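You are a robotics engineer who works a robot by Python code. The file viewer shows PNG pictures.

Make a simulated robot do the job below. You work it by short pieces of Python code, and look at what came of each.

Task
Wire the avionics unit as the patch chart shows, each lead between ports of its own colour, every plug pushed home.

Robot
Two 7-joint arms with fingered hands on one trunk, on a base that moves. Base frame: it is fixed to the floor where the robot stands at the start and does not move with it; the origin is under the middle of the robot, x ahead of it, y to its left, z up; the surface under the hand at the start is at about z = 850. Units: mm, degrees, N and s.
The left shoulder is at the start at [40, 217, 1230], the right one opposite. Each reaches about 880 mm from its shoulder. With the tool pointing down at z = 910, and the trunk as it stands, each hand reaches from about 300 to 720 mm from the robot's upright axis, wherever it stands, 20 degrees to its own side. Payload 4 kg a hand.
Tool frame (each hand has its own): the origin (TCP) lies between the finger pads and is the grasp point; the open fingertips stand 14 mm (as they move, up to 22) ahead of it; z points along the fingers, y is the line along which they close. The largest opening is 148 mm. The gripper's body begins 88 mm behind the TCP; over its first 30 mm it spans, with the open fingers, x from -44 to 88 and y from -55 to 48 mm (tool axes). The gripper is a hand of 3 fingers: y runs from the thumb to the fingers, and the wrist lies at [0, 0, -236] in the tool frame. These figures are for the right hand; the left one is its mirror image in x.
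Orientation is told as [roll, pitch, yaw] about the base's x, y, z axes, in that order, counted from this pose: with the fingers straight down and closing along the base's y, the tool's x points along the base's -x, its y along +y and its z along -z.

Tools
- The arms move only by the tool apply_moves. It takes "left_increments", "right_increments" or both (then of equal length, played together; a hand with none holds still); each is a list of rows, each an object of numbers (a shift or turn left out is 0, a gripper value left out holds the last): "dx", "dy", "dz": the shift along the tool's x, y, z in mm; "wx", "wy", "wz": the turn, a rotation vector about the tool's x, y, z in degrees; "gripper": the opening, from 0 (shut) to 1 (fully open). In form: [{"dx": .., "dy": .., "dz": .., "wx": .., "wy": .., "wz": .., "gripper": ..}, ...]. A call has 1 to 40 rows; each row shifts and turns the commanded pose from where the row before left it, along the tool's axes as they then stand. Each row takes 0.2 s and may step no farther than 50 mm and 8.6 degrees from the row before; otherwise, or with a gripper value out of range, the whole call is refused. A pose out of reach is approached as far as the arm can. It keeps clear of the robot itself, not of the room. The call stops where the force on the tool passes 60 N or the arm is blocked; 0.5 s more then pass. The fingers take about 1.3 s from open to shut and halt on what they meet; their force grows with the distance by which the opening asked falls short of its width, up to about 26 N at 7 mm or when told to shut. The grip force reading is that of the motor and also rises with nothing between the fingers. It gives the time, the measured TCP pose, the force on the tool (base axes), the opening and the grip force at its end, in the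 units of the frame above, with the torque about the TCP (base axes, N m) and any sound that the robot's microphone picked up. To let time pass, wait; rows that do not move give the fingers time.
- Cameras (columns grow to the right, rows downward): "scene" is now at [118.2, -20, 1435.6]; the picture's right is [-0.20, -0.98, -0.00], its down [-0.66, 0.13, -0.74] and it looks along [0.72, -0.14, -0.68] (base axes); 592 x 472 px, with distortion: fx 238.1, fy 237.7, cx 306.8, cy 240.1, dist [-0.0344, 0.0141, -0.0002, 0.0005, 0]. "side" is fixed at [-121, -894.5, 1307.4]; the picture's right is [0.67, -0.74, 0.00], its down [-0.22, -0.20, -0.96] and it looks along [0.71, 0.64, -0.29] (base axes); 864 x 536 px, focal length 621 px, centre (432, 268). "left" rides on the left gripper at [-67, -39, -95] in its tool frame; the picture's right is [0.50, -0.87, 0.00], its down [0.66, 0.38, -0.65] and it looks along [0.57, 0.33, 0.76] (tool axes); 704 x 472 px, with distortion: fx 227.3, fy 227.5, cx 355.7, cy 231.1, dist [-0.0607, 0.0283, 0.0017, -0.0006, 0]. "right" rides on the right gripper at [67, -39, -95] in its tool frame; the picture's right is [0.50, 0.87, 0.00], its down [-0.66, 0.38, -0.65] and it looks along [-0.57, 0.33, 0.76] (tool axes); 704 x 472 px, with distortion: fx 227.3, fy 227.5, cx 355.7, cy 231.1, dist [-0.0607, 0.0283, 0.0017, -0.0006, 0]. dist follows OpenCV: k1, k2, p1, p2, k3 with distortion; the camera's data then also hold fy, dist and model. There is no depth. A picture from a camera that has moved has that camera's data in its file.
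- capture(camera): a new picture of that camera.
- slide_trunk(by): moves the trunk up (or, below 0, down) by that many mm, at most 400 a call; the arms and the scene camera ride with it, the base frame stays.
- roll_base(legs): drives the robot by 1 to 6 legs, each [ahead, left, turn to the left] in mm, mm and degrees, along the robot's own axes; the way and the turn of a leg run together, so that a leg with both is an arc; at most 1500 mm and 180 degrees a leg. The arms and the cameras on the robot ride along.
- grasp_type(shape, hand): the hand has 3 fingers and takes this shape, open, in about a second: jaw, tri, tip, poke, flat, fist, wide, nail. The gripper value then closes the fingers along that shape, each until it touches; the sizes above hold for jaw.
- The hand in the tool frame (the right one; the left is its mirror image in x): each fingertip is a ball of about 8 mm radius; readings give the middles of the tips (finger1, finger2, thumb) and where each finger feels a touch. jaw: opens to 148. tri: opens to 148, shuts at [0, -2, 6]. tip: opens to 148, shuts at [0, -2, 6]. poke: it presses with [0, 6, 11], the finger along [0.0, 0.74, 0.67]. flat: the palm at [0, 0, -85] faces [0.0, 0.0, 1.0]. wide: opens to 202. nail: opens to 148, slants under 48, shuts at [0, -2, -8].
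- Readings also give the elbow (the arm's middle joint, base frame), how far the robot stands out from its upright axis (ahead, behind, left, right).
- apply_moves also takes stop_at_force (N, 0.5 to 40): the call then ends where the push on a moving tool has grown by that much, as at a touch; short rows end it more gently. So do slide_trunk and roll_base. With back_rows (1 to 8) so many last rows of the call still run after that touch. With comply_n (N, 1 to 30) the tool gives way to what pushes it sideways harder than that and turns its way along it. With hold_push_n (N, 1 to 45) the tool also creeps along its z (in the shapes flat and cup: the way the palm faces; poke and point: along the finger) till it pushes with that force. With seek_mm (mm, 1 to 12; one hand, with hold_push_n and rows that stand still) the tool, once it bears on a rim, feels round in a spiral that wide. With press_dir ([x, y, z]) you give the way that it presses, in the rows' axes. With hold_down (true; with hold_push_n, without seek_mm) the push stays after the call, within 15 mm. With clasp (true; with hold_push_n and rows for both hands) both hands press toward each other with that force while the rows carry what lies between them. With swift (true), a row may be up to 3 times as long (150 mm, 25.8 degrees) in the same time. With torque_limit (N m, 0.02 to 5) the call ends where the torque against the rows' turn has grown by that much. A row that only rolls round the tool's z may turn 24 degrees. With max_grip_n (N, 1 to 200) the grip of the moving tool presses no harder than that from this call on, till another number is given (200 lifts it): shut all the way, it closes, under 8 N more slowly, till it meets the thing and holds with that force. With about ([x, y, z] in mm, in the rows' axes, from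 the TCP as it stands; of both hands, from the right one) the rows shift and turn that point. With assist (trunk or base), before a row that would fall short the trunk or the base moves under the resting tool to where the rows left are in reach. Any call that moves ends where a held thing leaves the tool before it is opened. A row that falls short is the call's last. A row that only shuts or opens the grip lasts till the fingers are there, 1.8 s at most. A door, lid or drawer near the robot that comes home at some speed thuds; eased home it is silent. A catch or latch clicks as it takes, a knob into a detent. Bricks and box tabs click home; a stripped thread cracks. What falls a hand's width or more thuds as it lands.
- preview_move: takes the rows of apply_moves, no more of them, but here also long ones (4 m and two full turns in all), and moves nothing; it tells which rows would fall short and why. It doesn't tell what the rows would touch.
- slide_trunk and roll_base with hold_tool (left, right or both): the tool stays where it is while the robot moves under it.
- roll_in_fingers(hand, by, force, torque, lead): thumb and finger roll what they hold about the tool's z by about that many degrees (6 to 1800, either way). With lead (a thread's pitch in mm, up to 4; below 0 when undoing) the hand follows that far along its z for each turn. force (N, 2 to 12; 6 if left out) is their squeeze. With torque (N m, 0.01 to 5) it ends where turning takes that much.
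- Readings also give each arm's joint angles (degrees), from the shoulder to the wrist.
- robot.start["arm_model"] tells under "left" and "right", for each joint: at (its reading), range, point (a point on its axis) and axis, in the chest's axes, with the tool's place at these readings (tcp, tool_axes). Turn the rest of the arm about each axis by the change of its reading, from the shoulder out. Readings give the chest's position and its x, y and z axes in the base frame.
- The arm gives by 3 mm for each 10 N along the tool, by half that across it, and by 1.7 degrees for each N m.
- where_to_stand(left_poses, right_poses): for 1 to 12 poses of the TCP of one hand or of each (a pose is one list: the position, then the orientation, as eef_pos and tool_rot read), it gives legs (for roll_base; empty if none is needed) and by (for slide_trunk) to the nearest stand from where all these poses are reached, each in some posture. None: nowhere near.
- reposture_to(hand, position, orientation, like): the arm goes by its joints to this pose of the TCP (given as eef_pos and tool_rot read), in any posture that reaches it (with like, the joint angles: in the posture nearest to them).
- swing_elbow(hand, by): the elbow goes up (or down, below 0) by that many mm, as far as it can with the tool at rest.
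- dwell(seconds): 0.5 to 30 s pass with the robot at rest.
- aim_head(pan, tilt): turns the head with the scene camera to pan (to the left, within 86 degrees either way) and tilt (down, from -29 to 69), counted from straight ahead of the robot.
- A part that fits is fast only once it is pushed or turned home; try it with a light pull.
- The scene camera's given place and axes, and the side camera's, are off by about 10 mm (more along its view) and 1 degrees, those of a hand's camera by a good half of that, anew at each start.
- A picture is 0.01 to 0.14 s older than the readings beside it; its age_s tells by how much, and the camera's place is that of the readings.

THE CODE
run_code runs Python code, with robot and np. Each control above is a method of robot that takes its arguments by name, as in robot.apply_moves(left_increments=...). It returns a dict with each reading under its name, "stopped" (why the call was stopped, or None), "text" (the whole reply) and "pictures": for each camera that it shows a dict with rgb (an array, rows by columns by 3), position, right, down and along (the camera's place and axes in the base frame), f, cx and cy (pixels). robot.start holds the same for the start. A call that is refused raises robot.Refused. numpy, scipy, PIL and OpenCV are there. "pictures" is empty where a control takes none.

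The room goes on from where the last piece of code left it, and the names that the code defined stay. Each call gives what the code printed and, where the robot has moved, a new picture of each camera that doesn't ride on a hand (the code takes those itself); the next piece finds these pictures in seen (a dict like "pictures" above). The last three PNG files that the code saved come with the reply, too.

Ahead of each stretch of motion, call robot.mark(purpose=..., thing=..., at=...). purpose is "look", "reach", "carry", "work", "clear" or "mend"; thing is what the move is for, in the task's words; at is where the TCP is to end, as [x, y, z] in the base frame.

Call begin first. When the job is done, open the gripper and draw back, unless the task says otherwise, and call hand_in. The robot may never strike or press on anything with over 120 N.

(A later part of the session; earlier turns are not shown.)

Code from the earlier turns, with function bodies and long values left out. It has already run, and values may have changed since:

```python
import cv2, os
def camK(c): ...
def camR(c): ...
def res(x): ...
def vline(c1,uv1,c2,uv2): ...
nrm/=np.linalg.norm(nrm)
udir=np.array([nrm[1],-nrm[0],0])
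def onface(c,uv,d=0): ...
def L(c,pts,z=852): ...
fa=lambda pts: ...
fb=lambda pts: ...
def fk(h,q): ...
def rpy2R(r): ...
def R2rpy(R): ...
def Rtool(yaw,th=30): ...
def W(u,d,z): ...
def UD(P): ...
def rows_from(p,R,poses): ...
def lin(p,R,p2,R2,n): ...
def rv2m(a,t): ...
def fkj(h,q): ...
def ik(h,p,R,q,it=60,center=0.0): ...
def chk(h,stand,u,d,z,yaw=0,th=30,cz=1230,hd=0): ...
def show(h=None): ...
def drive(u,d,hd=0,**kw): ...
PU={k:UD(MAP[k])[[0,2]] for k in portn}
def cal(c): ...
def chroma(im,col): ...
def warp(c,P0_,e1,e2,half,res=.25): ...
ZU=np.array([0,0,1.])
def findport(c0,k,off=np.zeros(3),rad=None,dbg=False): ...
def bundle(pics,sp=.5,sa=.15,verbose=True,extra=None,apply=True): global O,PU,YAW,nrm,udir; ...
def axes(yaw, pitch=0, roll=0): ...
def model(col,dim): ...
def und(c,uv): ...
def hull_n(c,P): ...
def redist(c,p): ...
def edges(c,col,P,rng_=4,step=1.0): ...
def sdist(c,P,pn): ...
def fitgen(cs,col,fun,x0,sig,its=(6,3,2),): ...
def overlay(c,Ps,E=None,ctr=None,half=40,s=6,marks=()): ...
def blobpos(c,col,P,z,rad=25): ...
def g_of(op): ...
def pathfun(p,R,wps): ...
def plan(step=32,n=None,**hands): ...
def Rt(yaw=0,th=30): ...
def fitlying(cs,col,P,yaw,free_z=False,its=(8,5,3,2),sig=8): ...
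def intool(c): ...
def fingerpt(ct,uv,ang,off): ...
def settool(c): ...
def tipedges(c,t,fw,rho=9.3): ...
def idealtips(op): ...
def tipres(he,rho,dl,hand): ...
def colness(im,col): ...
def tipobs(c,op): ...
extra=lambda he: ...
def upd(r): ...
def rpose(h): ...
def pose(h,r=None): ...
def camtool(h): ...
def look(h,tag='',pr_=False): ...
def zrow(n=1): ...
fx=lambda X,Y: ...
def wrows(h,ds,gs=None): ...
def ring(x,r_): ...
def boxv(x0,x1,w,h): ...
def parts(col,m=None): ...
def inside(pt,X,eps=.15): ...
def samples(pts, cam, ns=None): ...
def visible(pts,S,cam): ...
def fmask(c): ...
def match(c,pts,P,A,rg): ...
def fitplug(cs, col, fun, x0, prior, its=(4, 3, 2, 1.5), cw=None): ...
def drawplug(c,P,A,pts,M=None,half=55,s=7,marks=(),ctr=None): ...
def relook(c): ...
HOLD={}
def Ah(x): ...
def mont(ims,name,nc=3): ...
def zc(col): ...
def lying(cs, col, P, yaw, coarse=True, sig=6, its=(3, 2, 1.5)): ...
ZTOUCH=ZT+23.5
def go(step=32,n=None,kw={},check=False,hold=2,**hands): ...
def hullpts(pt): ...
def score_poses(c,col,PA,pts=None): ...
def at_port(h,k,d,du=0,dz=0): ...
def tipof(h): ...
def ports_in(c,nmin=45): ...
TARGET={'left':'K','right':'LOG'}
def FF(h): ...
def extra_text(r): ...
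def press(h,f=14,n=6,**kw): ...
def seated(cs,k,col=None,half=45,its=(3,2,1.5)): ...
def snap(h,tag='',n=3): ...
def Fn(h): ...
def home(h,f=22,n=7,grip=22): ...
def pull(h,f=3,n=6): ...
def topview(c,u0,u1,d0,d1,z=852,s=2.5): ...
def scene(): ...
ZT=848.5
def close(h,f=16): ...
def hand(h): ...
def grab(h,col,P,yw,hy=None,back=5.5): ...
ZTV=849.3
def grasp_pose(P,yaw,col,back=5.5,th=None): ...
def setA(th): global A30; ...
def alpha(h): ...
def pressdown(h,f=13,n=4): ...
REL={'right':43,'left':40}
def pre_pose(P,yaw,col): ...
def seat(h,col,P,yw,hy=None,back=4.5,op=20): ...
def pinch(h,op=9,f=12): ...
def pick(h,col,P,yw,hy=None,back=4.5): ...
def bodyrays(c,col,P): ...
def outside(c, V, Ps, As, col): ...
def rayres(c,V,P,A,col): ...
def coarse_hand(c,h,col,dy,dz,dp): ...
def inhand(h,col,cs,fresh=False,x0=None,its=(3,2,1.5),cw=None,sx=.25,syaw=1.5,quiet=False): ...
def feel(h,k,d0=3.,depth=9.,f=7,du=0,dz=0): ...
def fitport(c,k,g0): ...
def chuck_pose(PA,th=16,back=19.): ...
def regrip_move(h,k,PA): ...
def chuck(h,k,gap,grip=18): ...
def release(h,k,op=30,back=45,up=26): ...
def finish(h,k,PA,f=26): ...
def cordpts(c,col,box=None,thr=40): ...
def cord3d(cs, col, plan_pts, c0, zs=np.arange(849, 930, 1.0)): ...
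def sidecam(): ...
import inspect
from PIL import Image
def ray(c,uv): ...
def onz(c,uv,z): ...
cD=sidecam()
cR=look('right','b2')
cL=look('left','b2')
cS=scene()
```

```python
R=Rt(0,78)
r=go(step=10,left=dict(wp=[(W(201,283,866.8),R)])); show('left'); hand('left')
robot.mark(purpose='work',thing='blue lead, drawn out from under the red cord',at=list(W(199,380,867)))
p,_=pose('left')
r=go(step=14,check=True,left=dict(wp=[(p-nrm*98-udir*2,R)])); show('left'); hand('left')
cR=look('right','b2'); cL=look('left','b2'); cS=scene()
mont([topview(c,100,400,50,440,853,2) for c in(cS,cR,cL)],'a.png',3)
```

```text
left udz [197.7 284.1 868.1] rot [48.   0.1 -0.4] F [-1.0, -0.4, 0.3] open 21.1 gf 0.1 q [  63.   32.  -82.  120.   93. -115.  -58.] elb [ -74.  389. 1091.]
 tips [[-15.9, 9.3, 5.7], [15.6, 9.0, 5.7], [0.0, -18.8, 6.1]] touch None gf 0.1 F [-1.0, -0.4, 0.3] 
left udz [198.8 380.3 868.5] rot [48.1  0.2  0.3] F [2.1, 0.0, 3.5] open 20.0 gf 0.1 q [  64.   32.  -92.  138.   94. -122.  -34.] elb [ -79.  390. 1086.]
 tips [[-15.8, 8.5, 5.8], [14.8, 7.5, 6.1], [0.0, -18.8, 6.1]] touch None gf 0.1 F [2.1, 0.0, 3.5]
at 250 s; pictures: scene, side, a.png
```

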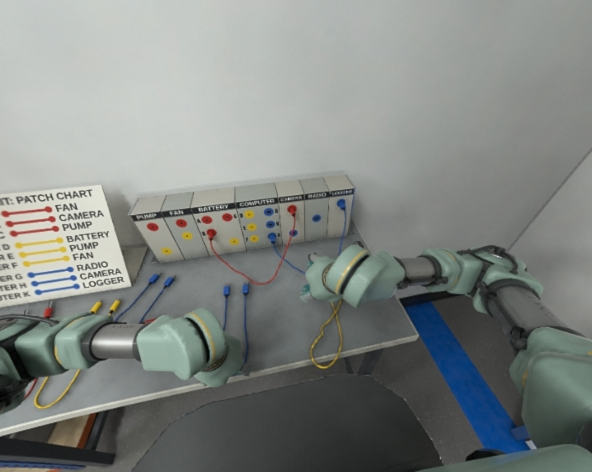

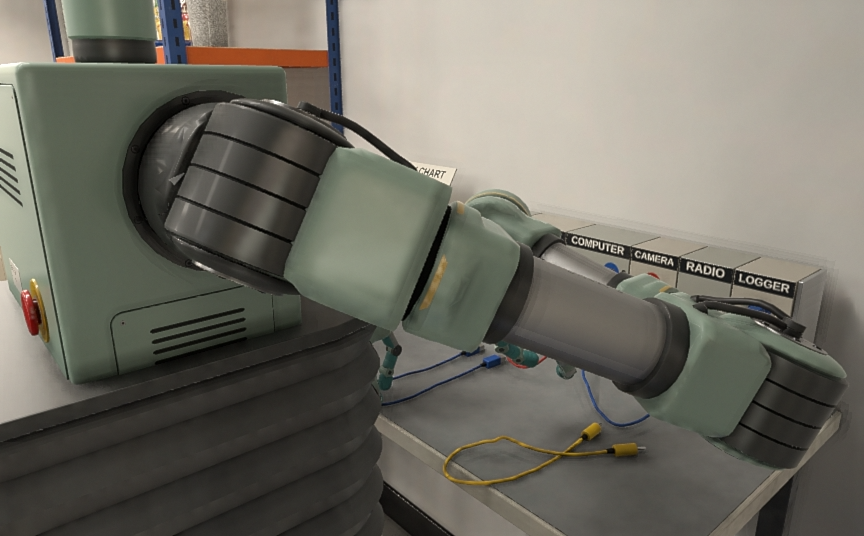

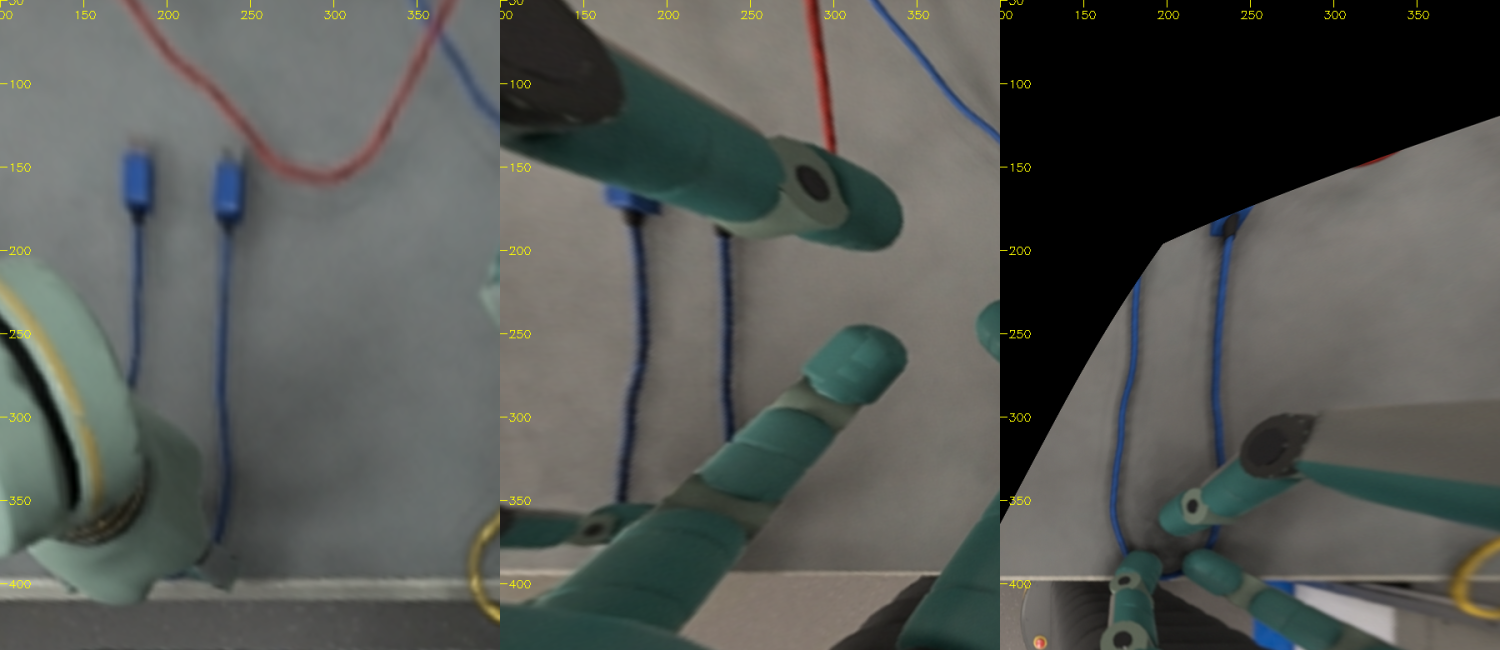

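```python
cpos,cRm=camtool('right')
def tray(c,uv):
    K=np.array([[c['f'],0,c['cx']],[0,c.get('fy',c['f']),c['cy']],[0,0,1]]); n_=cv2.undistortPoints(np.array([[uv]],float),K,np.array(c['dist'],float))[0,0]
    return cRm@np.r_[n_,1]
for nm,uv in [('big open29',(226,215)),('small open29',(299,198)),('big shut',(272,232)),('small shut',(335,207)),('base open',(195,385))]:
    v=tray(cR,uv); t=(9-cpos[0])/v[0]; q=cpos+t*v
    print(nm,q,[ (th,round(q[2]*np.cos(np.radians(th))-q[1]*np.sin(np.radians(th)),1),round(-q[2]*np.sin(np.radians(th))-q[1]*np.cos(np.radians(th)),1)) for th in(16,30,35,40)])
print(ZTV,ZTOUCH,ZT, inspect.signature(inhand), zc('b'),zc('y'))
cS=scene()
for P in [(183,162),(237,167)]:
    Pm,yw,ims=lying([cS],'b',W(*P,855),0)
```

```text
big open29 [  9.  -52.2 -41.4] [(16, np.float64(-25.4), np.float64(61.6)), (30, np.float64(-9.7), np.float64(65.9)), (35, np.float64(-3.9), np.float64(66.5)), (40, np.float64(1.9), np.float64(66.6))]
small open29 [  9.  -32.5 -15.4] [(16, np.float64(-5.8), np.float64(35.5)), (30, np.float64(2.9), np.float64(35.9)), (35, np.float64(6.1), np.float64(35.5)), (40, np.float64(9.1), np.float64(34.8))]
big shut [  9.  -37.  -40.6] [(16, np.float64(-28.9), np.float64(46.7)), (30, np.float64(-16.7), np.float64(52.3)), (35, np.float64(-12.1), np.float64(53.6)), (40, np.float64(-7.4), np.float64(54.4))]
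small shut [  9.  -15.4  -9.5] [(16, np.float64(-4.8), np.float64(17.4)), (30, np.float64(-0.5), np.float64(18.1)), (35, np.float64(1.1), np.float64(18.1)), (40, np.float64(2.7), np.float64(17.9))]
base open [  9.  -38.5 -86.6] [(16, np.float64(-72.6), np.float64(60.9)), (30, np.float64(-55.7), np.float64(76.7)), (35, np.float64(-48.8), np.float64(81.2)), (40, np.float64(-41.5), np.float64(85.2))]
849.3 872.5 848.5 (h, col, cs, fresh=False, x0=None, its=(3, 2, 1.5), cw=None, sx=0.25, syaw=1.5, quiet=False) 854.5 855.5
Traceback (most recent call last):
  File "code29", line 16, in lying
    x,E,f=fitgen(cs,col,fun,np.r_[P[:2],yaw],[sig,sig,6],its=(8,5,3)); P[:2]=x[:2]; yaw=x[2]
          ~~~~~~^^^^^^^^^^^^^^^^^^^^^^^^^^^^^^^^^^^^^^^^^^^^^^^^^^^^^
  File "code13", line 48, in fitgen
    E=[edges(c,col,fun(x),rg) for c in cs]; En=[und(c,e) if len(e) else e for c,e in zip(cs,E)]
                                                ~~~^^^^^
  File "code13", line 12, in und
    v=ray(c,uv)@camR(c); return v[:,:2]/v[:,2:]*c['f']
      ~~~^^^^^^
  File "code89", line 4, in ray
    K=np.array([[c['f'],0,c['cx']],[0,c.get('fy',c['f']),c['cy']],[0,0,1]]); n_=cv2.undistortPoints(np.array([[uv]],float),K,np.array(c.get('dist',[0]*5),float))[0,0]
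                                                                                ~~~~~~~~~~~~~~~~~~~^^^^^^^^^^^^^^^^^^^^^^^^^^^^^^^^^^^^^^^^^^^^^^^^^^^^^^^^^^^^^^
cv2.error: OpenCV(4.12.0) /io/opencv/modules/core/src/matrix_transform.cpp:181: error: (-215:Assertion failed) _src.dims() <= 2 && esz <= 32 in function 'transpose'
at 250 s; pictures: none, as the robot has not moved
```

```python
import linecache,re
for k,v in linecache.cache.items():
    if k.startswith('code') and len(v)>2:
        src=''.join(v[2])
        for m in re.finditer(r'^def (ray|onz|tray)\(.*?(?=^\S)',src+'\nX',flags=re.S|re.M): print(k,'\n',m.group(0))
defs=set()
for k,v in linecache.cache.items():
    if k.startswith('code') and len(v)>2: defs|=set(re.findall(r'^def (\w+)\(',''.join(v[2]),flags=re.M))
print(sorted(defs)); print([d for d in defs if not callable(globals().get(d))])
```

```text
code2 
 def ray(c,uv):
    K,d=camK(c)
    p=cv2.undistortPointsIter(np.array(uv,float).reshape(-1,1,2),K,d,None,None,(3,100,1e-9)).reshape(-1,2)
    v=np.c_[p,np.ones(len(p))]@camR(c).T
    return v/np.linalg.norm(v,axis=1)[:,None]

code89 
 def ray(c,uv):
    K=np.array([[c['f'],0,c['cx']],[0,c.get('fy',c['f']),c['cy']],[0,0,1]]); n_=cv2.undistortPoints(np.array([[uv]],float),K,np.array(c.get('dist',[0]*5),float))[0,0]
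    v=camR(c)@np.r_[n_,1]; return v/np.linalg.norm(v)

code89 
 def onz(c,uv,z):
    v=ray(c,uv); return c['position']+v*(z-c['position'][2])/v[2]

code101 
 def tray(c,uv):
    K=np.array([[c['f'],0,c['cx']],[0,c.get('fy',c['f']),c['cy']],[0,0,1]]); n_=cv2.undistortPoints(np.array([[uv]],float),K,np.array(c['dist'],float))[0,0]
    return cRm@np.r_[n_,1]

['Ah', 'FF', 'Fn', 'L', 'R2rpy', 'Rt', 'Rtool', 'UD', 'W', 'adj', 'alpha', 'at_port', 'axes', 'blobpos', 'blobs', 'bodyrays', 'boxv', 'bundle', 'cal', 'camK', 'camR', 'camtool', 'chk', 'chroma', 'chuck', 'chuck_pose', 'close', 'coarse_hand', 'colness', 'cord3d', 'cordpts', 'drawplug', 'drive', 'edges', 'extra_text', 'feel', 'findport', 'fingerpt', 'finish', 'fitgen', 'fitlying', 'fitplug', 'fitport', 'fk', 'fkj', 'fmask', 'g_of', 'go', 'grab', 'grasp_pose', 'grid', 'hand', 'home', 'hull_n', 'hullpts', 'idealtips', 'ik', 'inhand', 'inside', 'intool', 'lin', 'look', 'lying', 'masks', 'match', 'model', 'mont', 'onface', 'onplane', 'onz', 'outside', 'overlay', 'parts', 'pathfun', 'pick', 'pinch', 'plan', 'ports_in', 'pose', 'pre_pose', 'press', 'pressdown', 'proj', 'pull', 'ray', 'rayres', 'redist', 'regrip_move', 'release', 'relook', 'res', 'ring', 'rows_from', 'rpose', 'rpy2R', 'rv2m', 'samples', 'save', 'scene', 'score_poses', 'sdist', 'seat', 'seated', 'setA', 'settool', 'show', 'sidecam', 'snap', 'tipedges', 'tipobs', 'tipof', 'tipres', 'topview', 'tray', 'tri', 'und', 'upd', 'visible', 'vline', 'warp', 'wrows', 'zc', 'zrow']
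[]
at 250 s; pictures: none, as the robot has not moved
```

```python
def ray(c,uv):
    K,d=camK(c)
    p=cv2.undistortPointsIter(np.array(uv,float).reshape(-1,1,2),K,d,None,None,(3,100,1e-9)).reshape(-1,2)
    v=np.c_[p,np.ones(len(p))]@camR(c).T
    return v/np.linalg.norm(v,axis=1)[:,None]
def onz(c,uv,z):
    v=ray(c,uv)[0]; return c['position']+v*(z-c['position'][2])/v[2]
Pa,ya,i1=lying([cS],'b',W(183,162,855),0); Pb,yb,i2=lying([cS],'b',W(237,167,855),0)
TH=33
robot.mark(purpose='reach',thing='blue lead, right plug',at=list(grasp_pose(Pb,yb,'b',6)[0]))
pl,Rl=pose('left'); pr,Rr=pre_pose(Pb,yb,'b')
r=go(step=32,check=True,left=dict(wp=[(pl+nrm*10+ZU*28,Rl),(W(120,285,935),Rt(-8,55)),(W(75,205,935),Rt(-12,36))],op=25),
     right=dict(wp=[(W(340,235,945),Rt(6,42)),(pr+ZU*12-nrm*8+udir*12,Rr),(pr,Rr)],op=25)); show()
cR=look('right','pre',True); cL=look('left','pre',True)
Pb,yb,ims=lying([cR],'b',Pb,yb)
mont(i1+i2+ims,'a.png'); Image.fromarray(np.hstack([cL['rgb'],cR['rgb']])).save('c.png')
```

```text
lying b [183.2 162.8 854.5] 3.3 n [199]
lying b [237.6 168.3 854.5] -2.1 n [202]
left udz [ 74.2 206.  936. ] rot [  6.2   0.1 -12.2] F [-0.1, -0.2, 0.5] open 25.8 gf 0.1 q [ 48.  60. -73. 131.  32. -73. -89.] elb [-210.  521. 1102.]
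right udz [230.5 201.8 885.2] rot [ 3.4  0.  -1.8] F [-0.4, -0.3, 0.8] open 26.3 gf 0.0 q [  53.    2.  -91.  101.   40. -125.  -45.] elb [ 504.  389. 1014.]
right ports ['PUMPr', 'FANr', 'A', 'C', 'FANy', 'BATy', 'F'] vis-read [ 2.1 -0.9 -0.5] maxres 0.2546658483745432
left ports ['A', 'C', 'FANy', 'BATy', 'D', 'E', 'F', 'G', 'H'] vis-read [-1.1 -0.8  0. ] maxres 0.20716057090942286
lying b [236.4 170.7 854.5] -3.5 n [141]
at 254 s; pictures: scene, side, a.png, c.png
```

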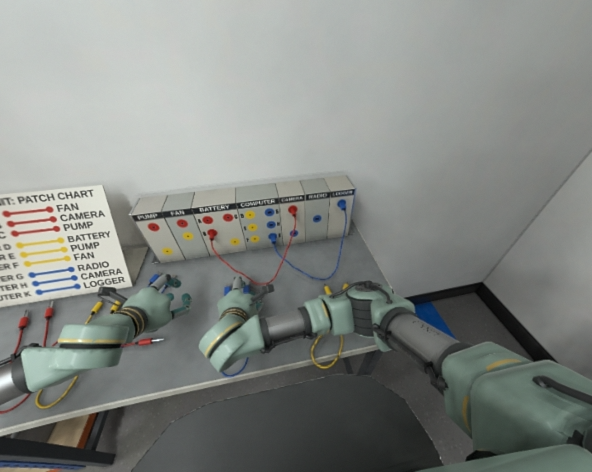

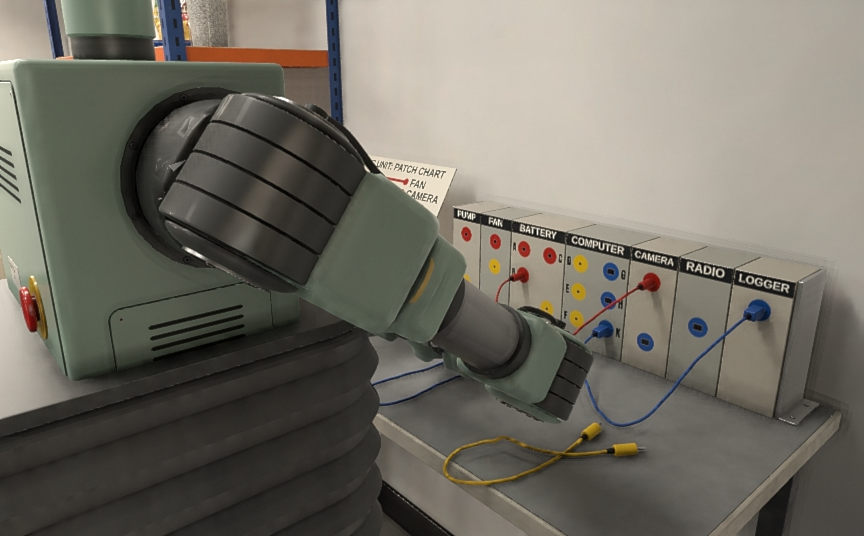

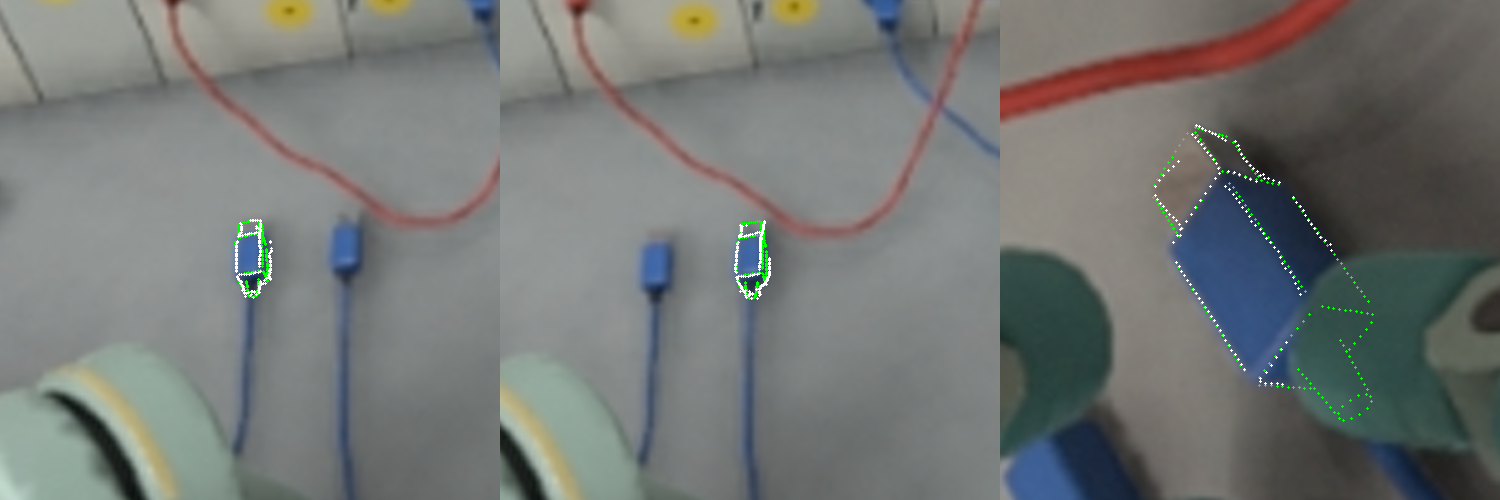

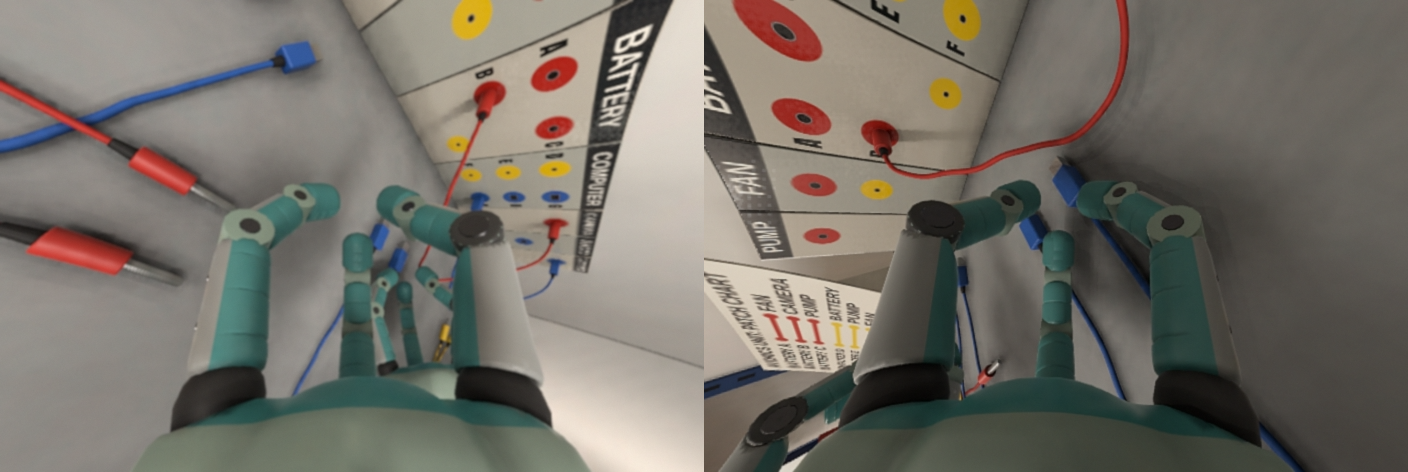

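```python
def pickb(h,P,yw,hy=None,back=6.,f=16):
    HOLD.pop(h,None); REL[h]=TH; ok,ims=seat(h,'b',P,yw,hy,back,25)
    if not ok: print('seat off'); return False,ims
    return gripb(h,f,ims)
def gripb(h,f=16,ims=[]):
    pressdown(h,8,3)
    r=upd(robot.apply_moves(**{h+'_increments':wrows(h,[-ZU*.8,-ZU*.5,0*ZU,0*ZU],[0,None,None,None])},max_grip_n=7)); hand(h)
    r=upd(robot.apply_moves(**{h+'_increments':wrows(h,[0*ZU,0*ZU,ZU*3,ZU*5,ZU*7,ZU*7,ZU*4,0*ZU,0*ZU],[0]+[None]*8)},max_grip_n=f)); hand(h)
    t=r.get(h+'_touch'); ok=bool(t) and t[0] is not None and t[1] is not None
    if ok: c=look(h,'held'); ims=ims+inhand(h,'b',[c]); alpha(h)
    print('pick ok',ok); return ok,ims
ok,ims=pickb('right',Pb,yb); mont(ims,'a.png')
```

```text
lying b [235.9 170.8 854.5] -4.3 n [170]
seat: plug from pinch [ 6.6  0.5 -4.5] z 869.0 touch [[21.1, 16.3, 11.2], [-20.2, 15.5, 10.6], None] F [0.1, 0.4, 2.2]
 tips [[17.4, 8.8, 5.0], [-16.9, 8.6, 5.5], [0.3, -20.0, 5.5]] touch [[19.5, 15.9, 10.7], [-20.4, 15.3, 11.3], None] gf 0.0 F [-0.3, -0.7, 6.9] 
 tips [[13.8, 4.9, 5.4], [-14.2, 5.2, 5.3], [0.3, -6.4, 5.3]] touch [[8.1, 5.5, 4.5], [-8.3, 4.3, 5.4], [-0.4, -2.9, 8.0]] gf 7.1 F [-0.1, 0.9, 4.8] 
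 tips [[12.5, 5.0, 5.2], [-13.0, 5.2, 5.1], [0.4, -5.0, 4.3]] touch [[8.0, 5.4, 4.9], [-8.5, 5.0, 5.0], [0.5, 0.2, 5.7]] gf 16.0 F [0.2, -0.1, -0.7] 
right in tool [-0.9 -0.2 21.4  1.1 -5.2  0.4] n [94] | tip udz [238.7 147.4 877.7] ypr [-2.4 -5.   0.4]
 tips from plug front (along, side, up) [-16.8  -0.3   2.9] thumb [-12.9  -1.   12.2] gap 25.5
pick ok True
at 261 s; pictures: scene, side, a.png
```

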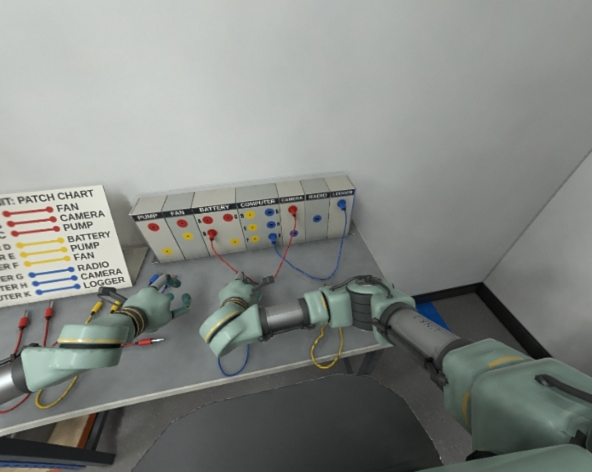

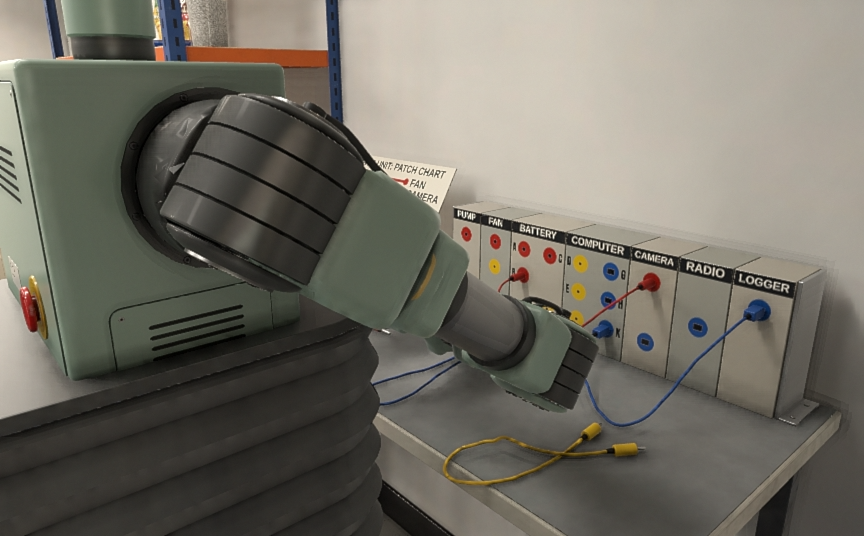

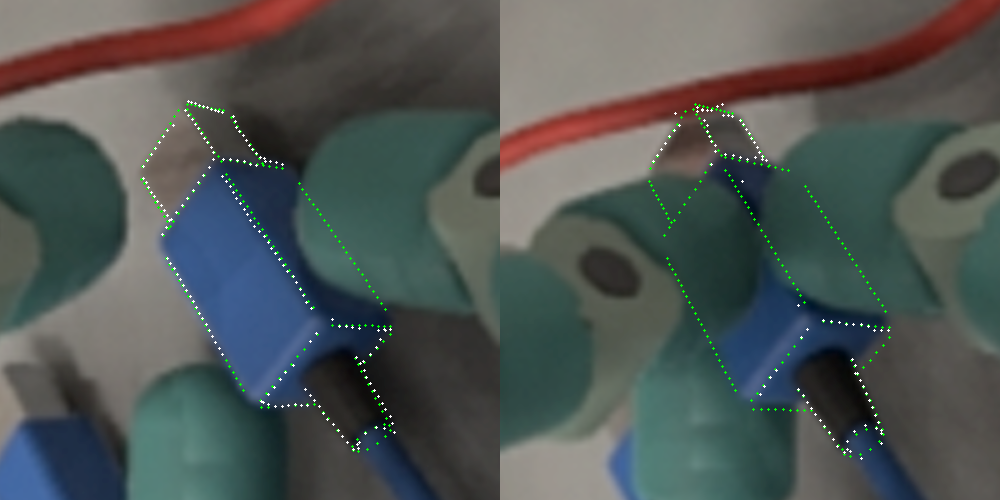

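```python
robot.mark(purpose='reach',thing='blue lead, left plug',at=list(grasp_pose(Pa,ya,'b',6)[0]))
pr,Rr=pose('right'); Rp=at_port('right','CAMb',14)[1]; pl,Rl=pre_pose(Pa,0,'b')
r=go(step=26,check=True,right=dict(wp=[(pr-nrm*18+ZU*14+udir*25,Rr),(W(350,228,940),Rp)]),
     left=dict(wp=[(W(110,208,925),Rt(-8,34)),(pl+ZU*14-udir*14-nrm*6,Rl),(pl,Rl)])); show(); hand('right')
cR=look('right','pre',True); cL=look('left','pre',True); cS=scene()
Image.fromarray(np.hstack([cL['rgb'],cR['rgb']])).save('c.png')
mont([topview(c,100,400,50,440,855,2) for c in(cS,cR,cL)],'b.png',3)
```

```text
left udz [185.8 192.3 881.6] rot [3.2 0.1 0.1] F [0.4, -0.2, -0.8] open 25.8 gf 0.0 q [  40.   33.  -73.  122.   25. -104.  -71.] elb [-83. 470. 988.]
right udz [347.9 228.  941.6] rot [-2.3  0.1 -1.2] F [0.4, 0.7, -0.2] open 9.5 gf 16.1 q [  51.   19.  -87.  127.   41. -137.  -44.] elb [ 615.  404. 1012.]
 tips [[12.6, 5.8, 5.6], [-12.9, 6.5, 4.6], [0.4, -5.0, 4.3]] touch [[7.8, 5.8, 5.4], [-7.8, 6.5, 4.5], [0.1, 0.6, 7.3]] gf 16.1 F [0.4, 0.7, -0.2] 
right ports ['PUMPr', 'FANr', 'A', 'C', 'FANy', 'BATy', 'D', 'E', 'F', 'G', 'H', 'CAMb'] vis-read [ 1.1 -0.5 -0.8] maxres 0.18790247628248835
left ports ['C', 'BATy', 'D', 'E', 'F', 'G', 'H', 'RAD'] vis-read [-2.   0.7  0.1] maxres 0.19017132226855438
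at 264 s; pictures: scene, side, c.png, b.png
```

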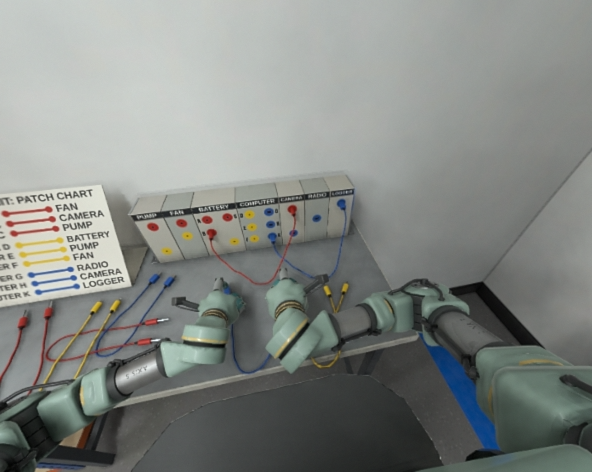

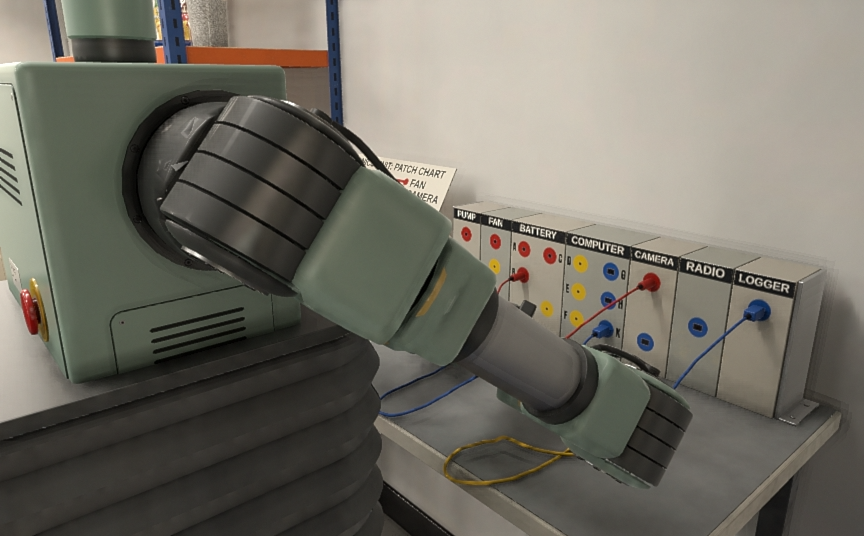

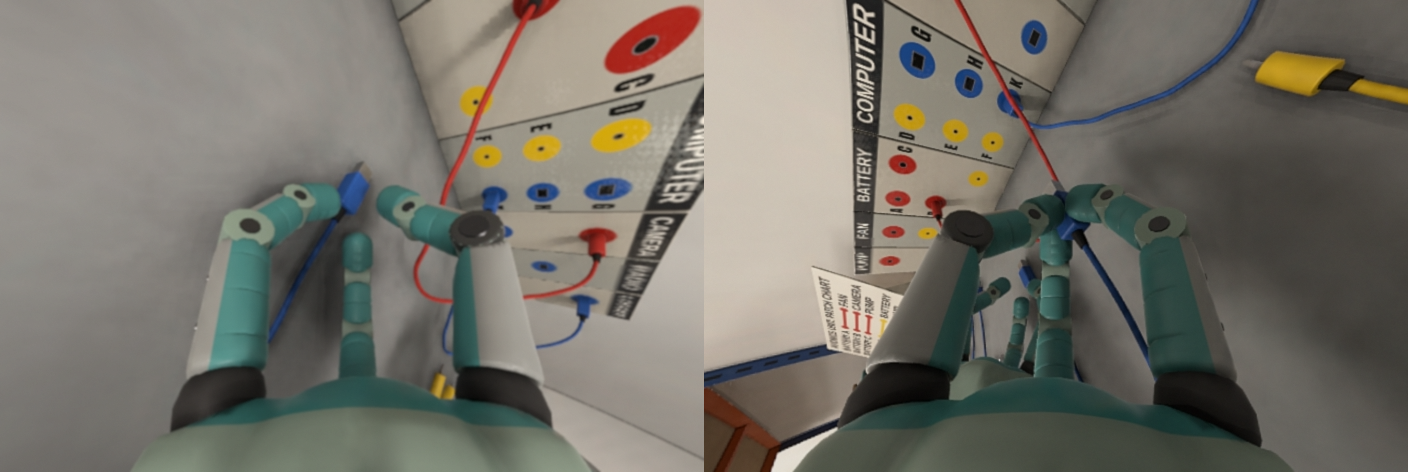

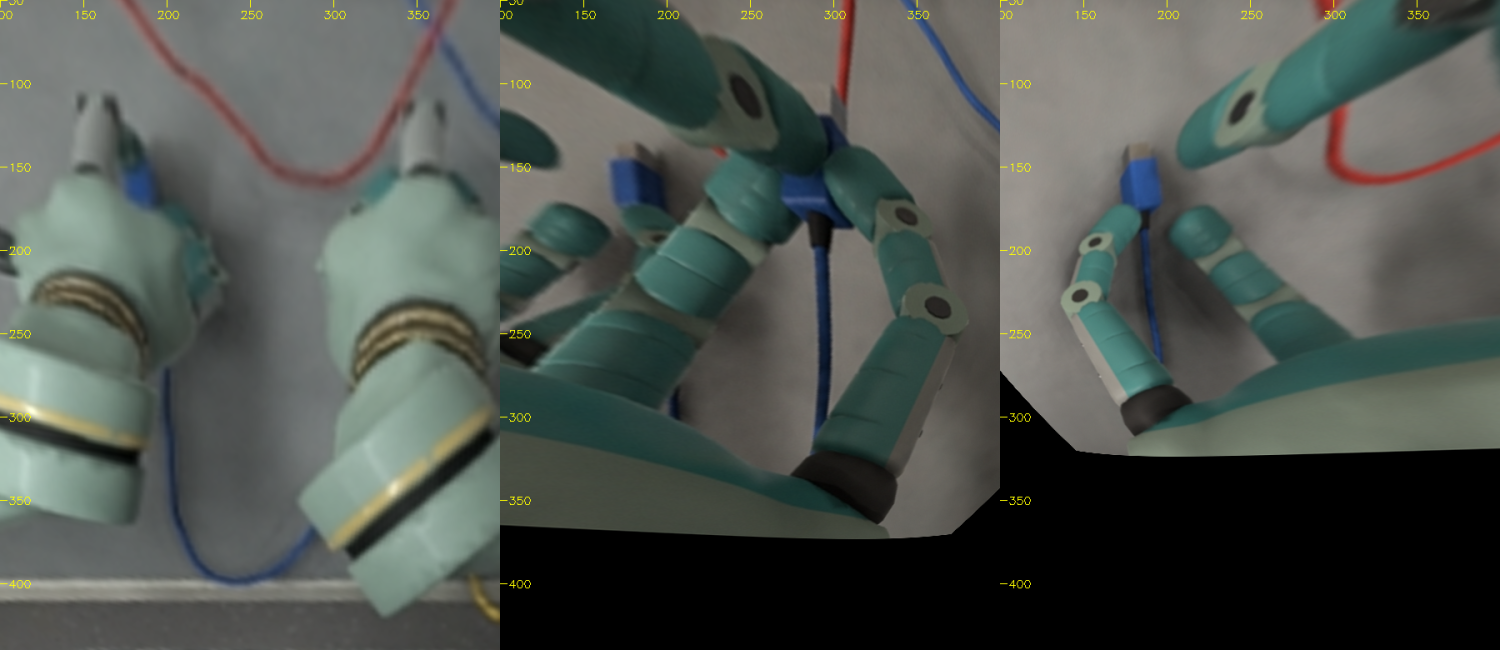

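```python
Pa,ya,i0=lying([cL],'b',Pa,ya+3)
ok,ims=pickb('left',Pa,ya); mont(i0+ims,'a.png')
```

```text
lying b [183.8 164.4 854.5] 7.2 n [168]
lying b [183.5 164.6 854.5] 6.7 n [163]
seat: plug from pinch [ 6.6 -1.2 -6.1] z 870.6 touch [None, [20.9, 16.4, 11.4], None] F [-0.4, 0.5, 1.0]
 tips [[-17.0, 8.1, 5.3], [16.8, 8.2, 4.9], [-0.2, -21.3, 5.8]] touch [[-20.0, 14.8, 11.5], [19.6, 14.7, 11.2], None] gf 0.1 F [-1.6, 0.7, 6.7] 
 tips [[-13.6, 4.7, 4.6], [14.8, 4.8, 5.6], [0.4, -8.1, 5.1]] touch [[-7.9, 5.2, 5.4], [7.8, 5.2, 5.0], [-0.3, -4.1, 9.3]] gf 7.2 F [1.9, -0.7, 5.4] 
 tips [[-13.0, 4.7, 4.8], [13.2, 4.9, 5.0], [0.6, -4.7, 3.6]] touch [[-8.0, 4.6, 4.4], [8.2, 4.8, 5.0], [-1.1, 0.0, 5.3]] gf 15.7 F [0.2, 0.6, 0.2] 
left in tool [ 0.2 -0.3 21.9 -0.6 -5.  -0.4] n [86] | tip udz [178.8 141.  877.5] ypr [ 6.7 -4.9 -0.5]
 tips from plug front (along, side, up) [-17.4  -0.1   3.5] thumb [-14.1  -0.6  12.5] gap 26.2
pick ok True
at 270 s; pictures: scene, side, a.png
```

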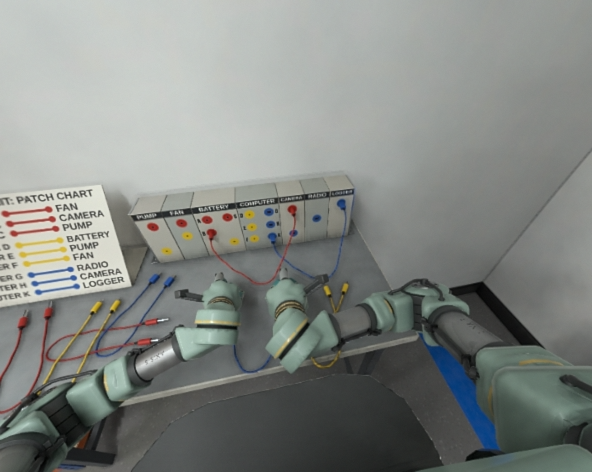

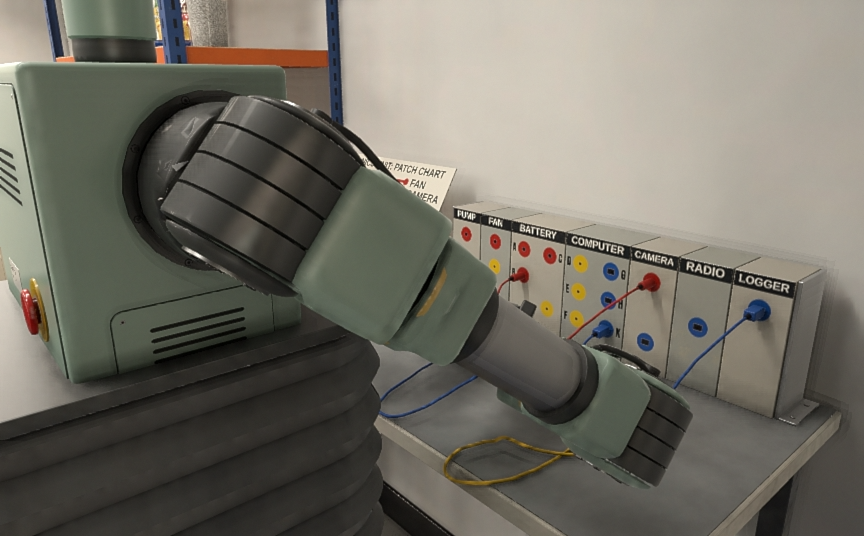

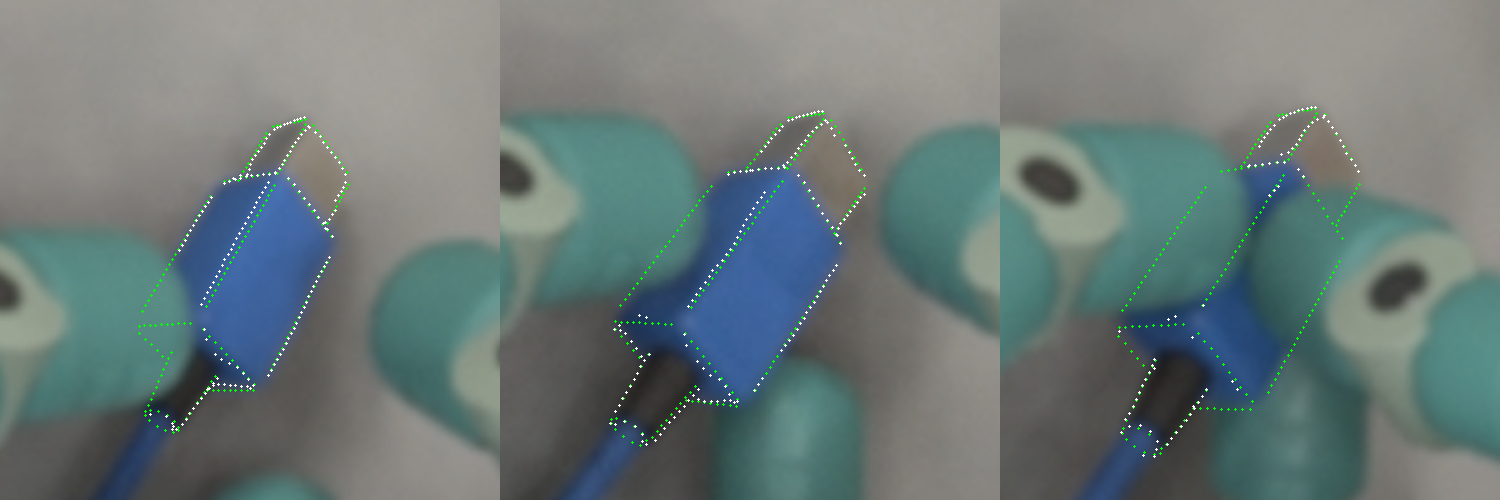

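```python
for su in (307,370,430):
    print(su,chk('right',(su,720),521,232,868,-33,40),chk('left',(su,720),469,228,868,3,40),chk('left',(su,720),336,30,955,0,28))
TARGET['right']='CAMb'; TARGET['left']='H'
pr,Rr=at_port('right','CAMb',14); pl,Rl=at_port('left','H',14); p0,R0=pose('left')
robot.mark(purpose='carry',thing='blue lead to CAMERA and COMPUTER H',at=list(pr))
r=go(step=24,check=True,right=dict(wp=[(W(425,160,945),Rr),(pr+udir*20-nrm*45+ZU*8,Rr),(pr,Rr)]),
     left=dict(wp=[(p0+ZU*45+udir*12,R0),(W(245,125,975),Rl)])); show(); hand('right'); hand('left')
cR=look('right','port',True); cL=look('left','port',True); cS=scene(); cD=sidecam()
ims=inhand('right','b',[cR]); print(UD(tipof('right'))-[PU['CAMb'][0],0,PU['CAMb'][1]])
Image.fromarray(np.hstack([cL['rgb'],cR['rgb']])).save('c.png'); mont(ims,'a.png')
```

```text
307 (np.True_, array([  19.,   18.,  -41.,  120.,   27., -134.,  -66.]), array([ 171., -309.,  904.]), np.float64(0.38), 24) (np.True_, array([  43.,  -14.,  -79.,   84.,   32., -121.,  -58.]), array([278., 103., 981.]), np.float64(0.42), 9) (np.True_, array([ 62.,   6., -78.,  79.,  27., -88., -76.]), array([ 363.,  224., 1067.]), np.float64(0.42), 29)
370 (np.True_, array([  16.,    4.,  -39.,  115.,   13., -131.,  -76.]), array([ 160., -224.,  887.]), np.float64(0.46), 27) (np.True_, array([  38.,   -5.,  -74.,   97.,   30., -124.,  -63.]), array([267., 159., 953.]), np.float64(0.43), 18) (np.True_, array([ 61.,  15., -77.,  87.,  28., -86., -78.]), array([ 355.,  283., 1065.]), np.float64(0.42), 38)
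430 (np.True_, array([  17.,   -4.,  -42.,  108.,    6., -131.,  -75.]), array([ 162., -169.,  891.]), np.float64(0.5), 19) (np.True_, array([  36.,    4.,  -71.,  107.,   31., -125.,  -66.]), array([259., 214., 940.]), np.float64(0.4), 27) (np.True_, array([ 61.,  23., -77.,  93.,  28., -82., -80.]), array([ 342.,  336., 1070.]), np.float64(0.41), 46)
left udz [248.3 125.2 975.8] rot [-2.2 -0.3  0.5] F [-0.2, 0.3, -0.7] open 9.6 gf 16.2 q [  49.   20.  -67.  115.   32. -112.  -75.] elb [  -8.  405. 1010.]
right udz [408.3  46.4 906.2] rot [-2.1  0.6 -1.2] F [0.0, 0.0, 0.3] open 9.0 gf 16.2 q [ 68.  24. -97.  93.  26. -82. -61.] elb [ 651.  365. 1097.]
 tips [[13.6, 5.8, 5.4], [-12.0, 5.2, 4.9], [0.4, -3.7, 4.4]] touch [[7.9, 6.0, 5.0], [-8.1, 5.8, 4.7], [-0.6, 1.0, 6.6]] gf 16.2 F [0.0, 0.0, 0.3] 
 tips [[-13.0, 4.7, 4.8], [13.2, 4.9, 5.0], [0.4, -5.1, 4.4]] touch [[-7.3, 5.0, 4.7], [8.6, 5.1, 4.7], [0.4, -0.6, 5.8]] gf 16.2 F [-0.2, 0.3, -0.7] 
right ports ['A', 'C', 'D', 'CAMb'] vis-read [ 0.5 -0.8 -1.3] maxres 0.2508298096417434
left ports ['C', 'BATy', 'D', 'E', 'F', 'G', 'H'] vis-read [-1.6  1.8 -0.5] maxres 0.18170469794142718
right in tool [-0.7  1.1 22.   0.2 -7.1 -0. ] n [98] | tip udz [408.9  14.5 893.2] ypr [-1.1 -1.9 -0.7]
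[ 0.3 14.5 -4. ]
at 274 s; pictures: scene, side, c.png, a.png
```

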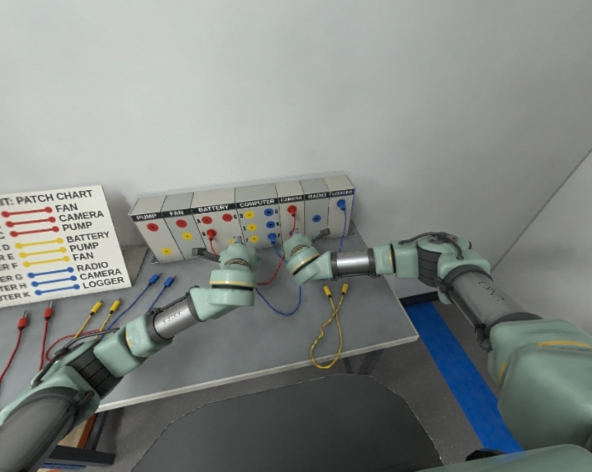

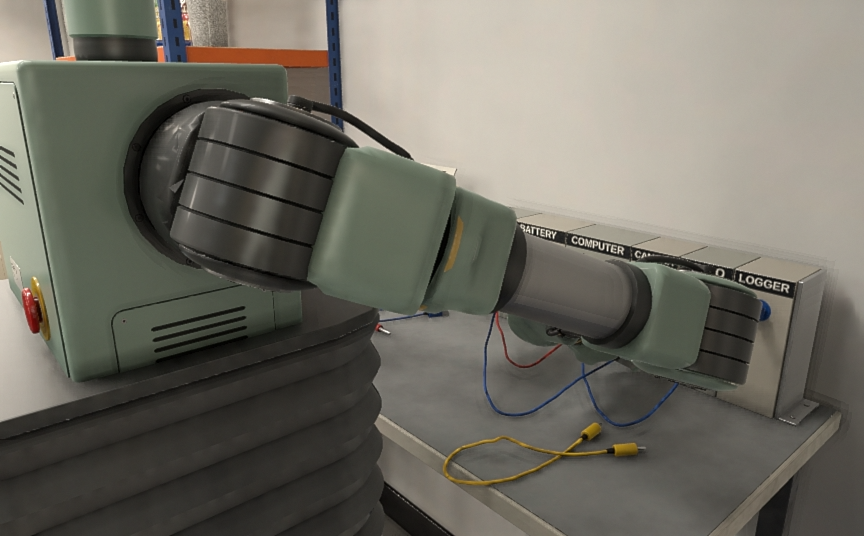

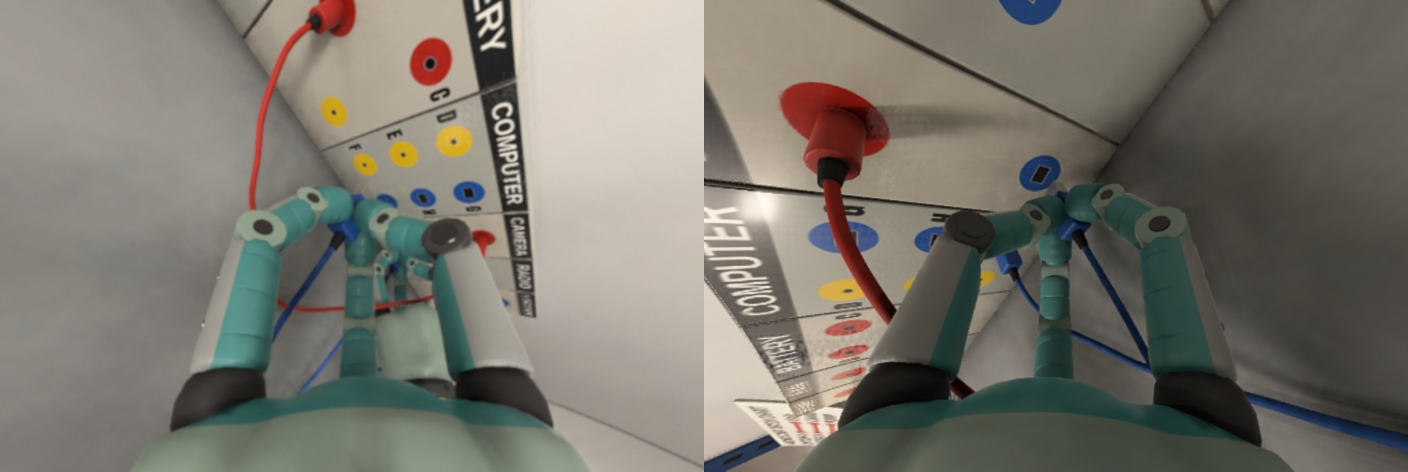

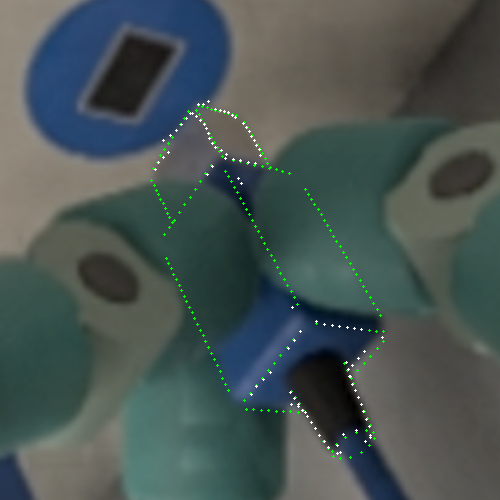

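```python
d_,c_,im=feel('right','CAMb',3,9,6); ims=inhand('right','b',[c_]); print(UD(tipof('right'))-[PU['CAMb'][0],0,PU['CAMb'][1]]); mont([im]+ims,'a.png')
```

```text
feel CAMb stopped in row 7 (right hand): the force on the tool changed of 7 tip-port [ 0.6 -2.9  0.2] F [-0.7 -0.6  0.5] None
 tips [[13.2, 5.0, 4.9], [-12.0, 5.2, 4.9], [0.0, -2.7, 3.4]] touch [[8.0, 4.5, 4.9], [-8.1, 5.0, 5.1], [0.0, 2.1, 4.9]] gf 15.9 F [0.7, 0.6, 0.5] 
right in tool [-0.6  1.8 22.5  0.2 -6.  -0.1] n [99] | tip udz [409.2  -3.1 896.9] ypr [0.2 1.  0.2]
[ 0.7 -3.1 -0.4]
at 276 s; pictures: scene, side, a.png
```

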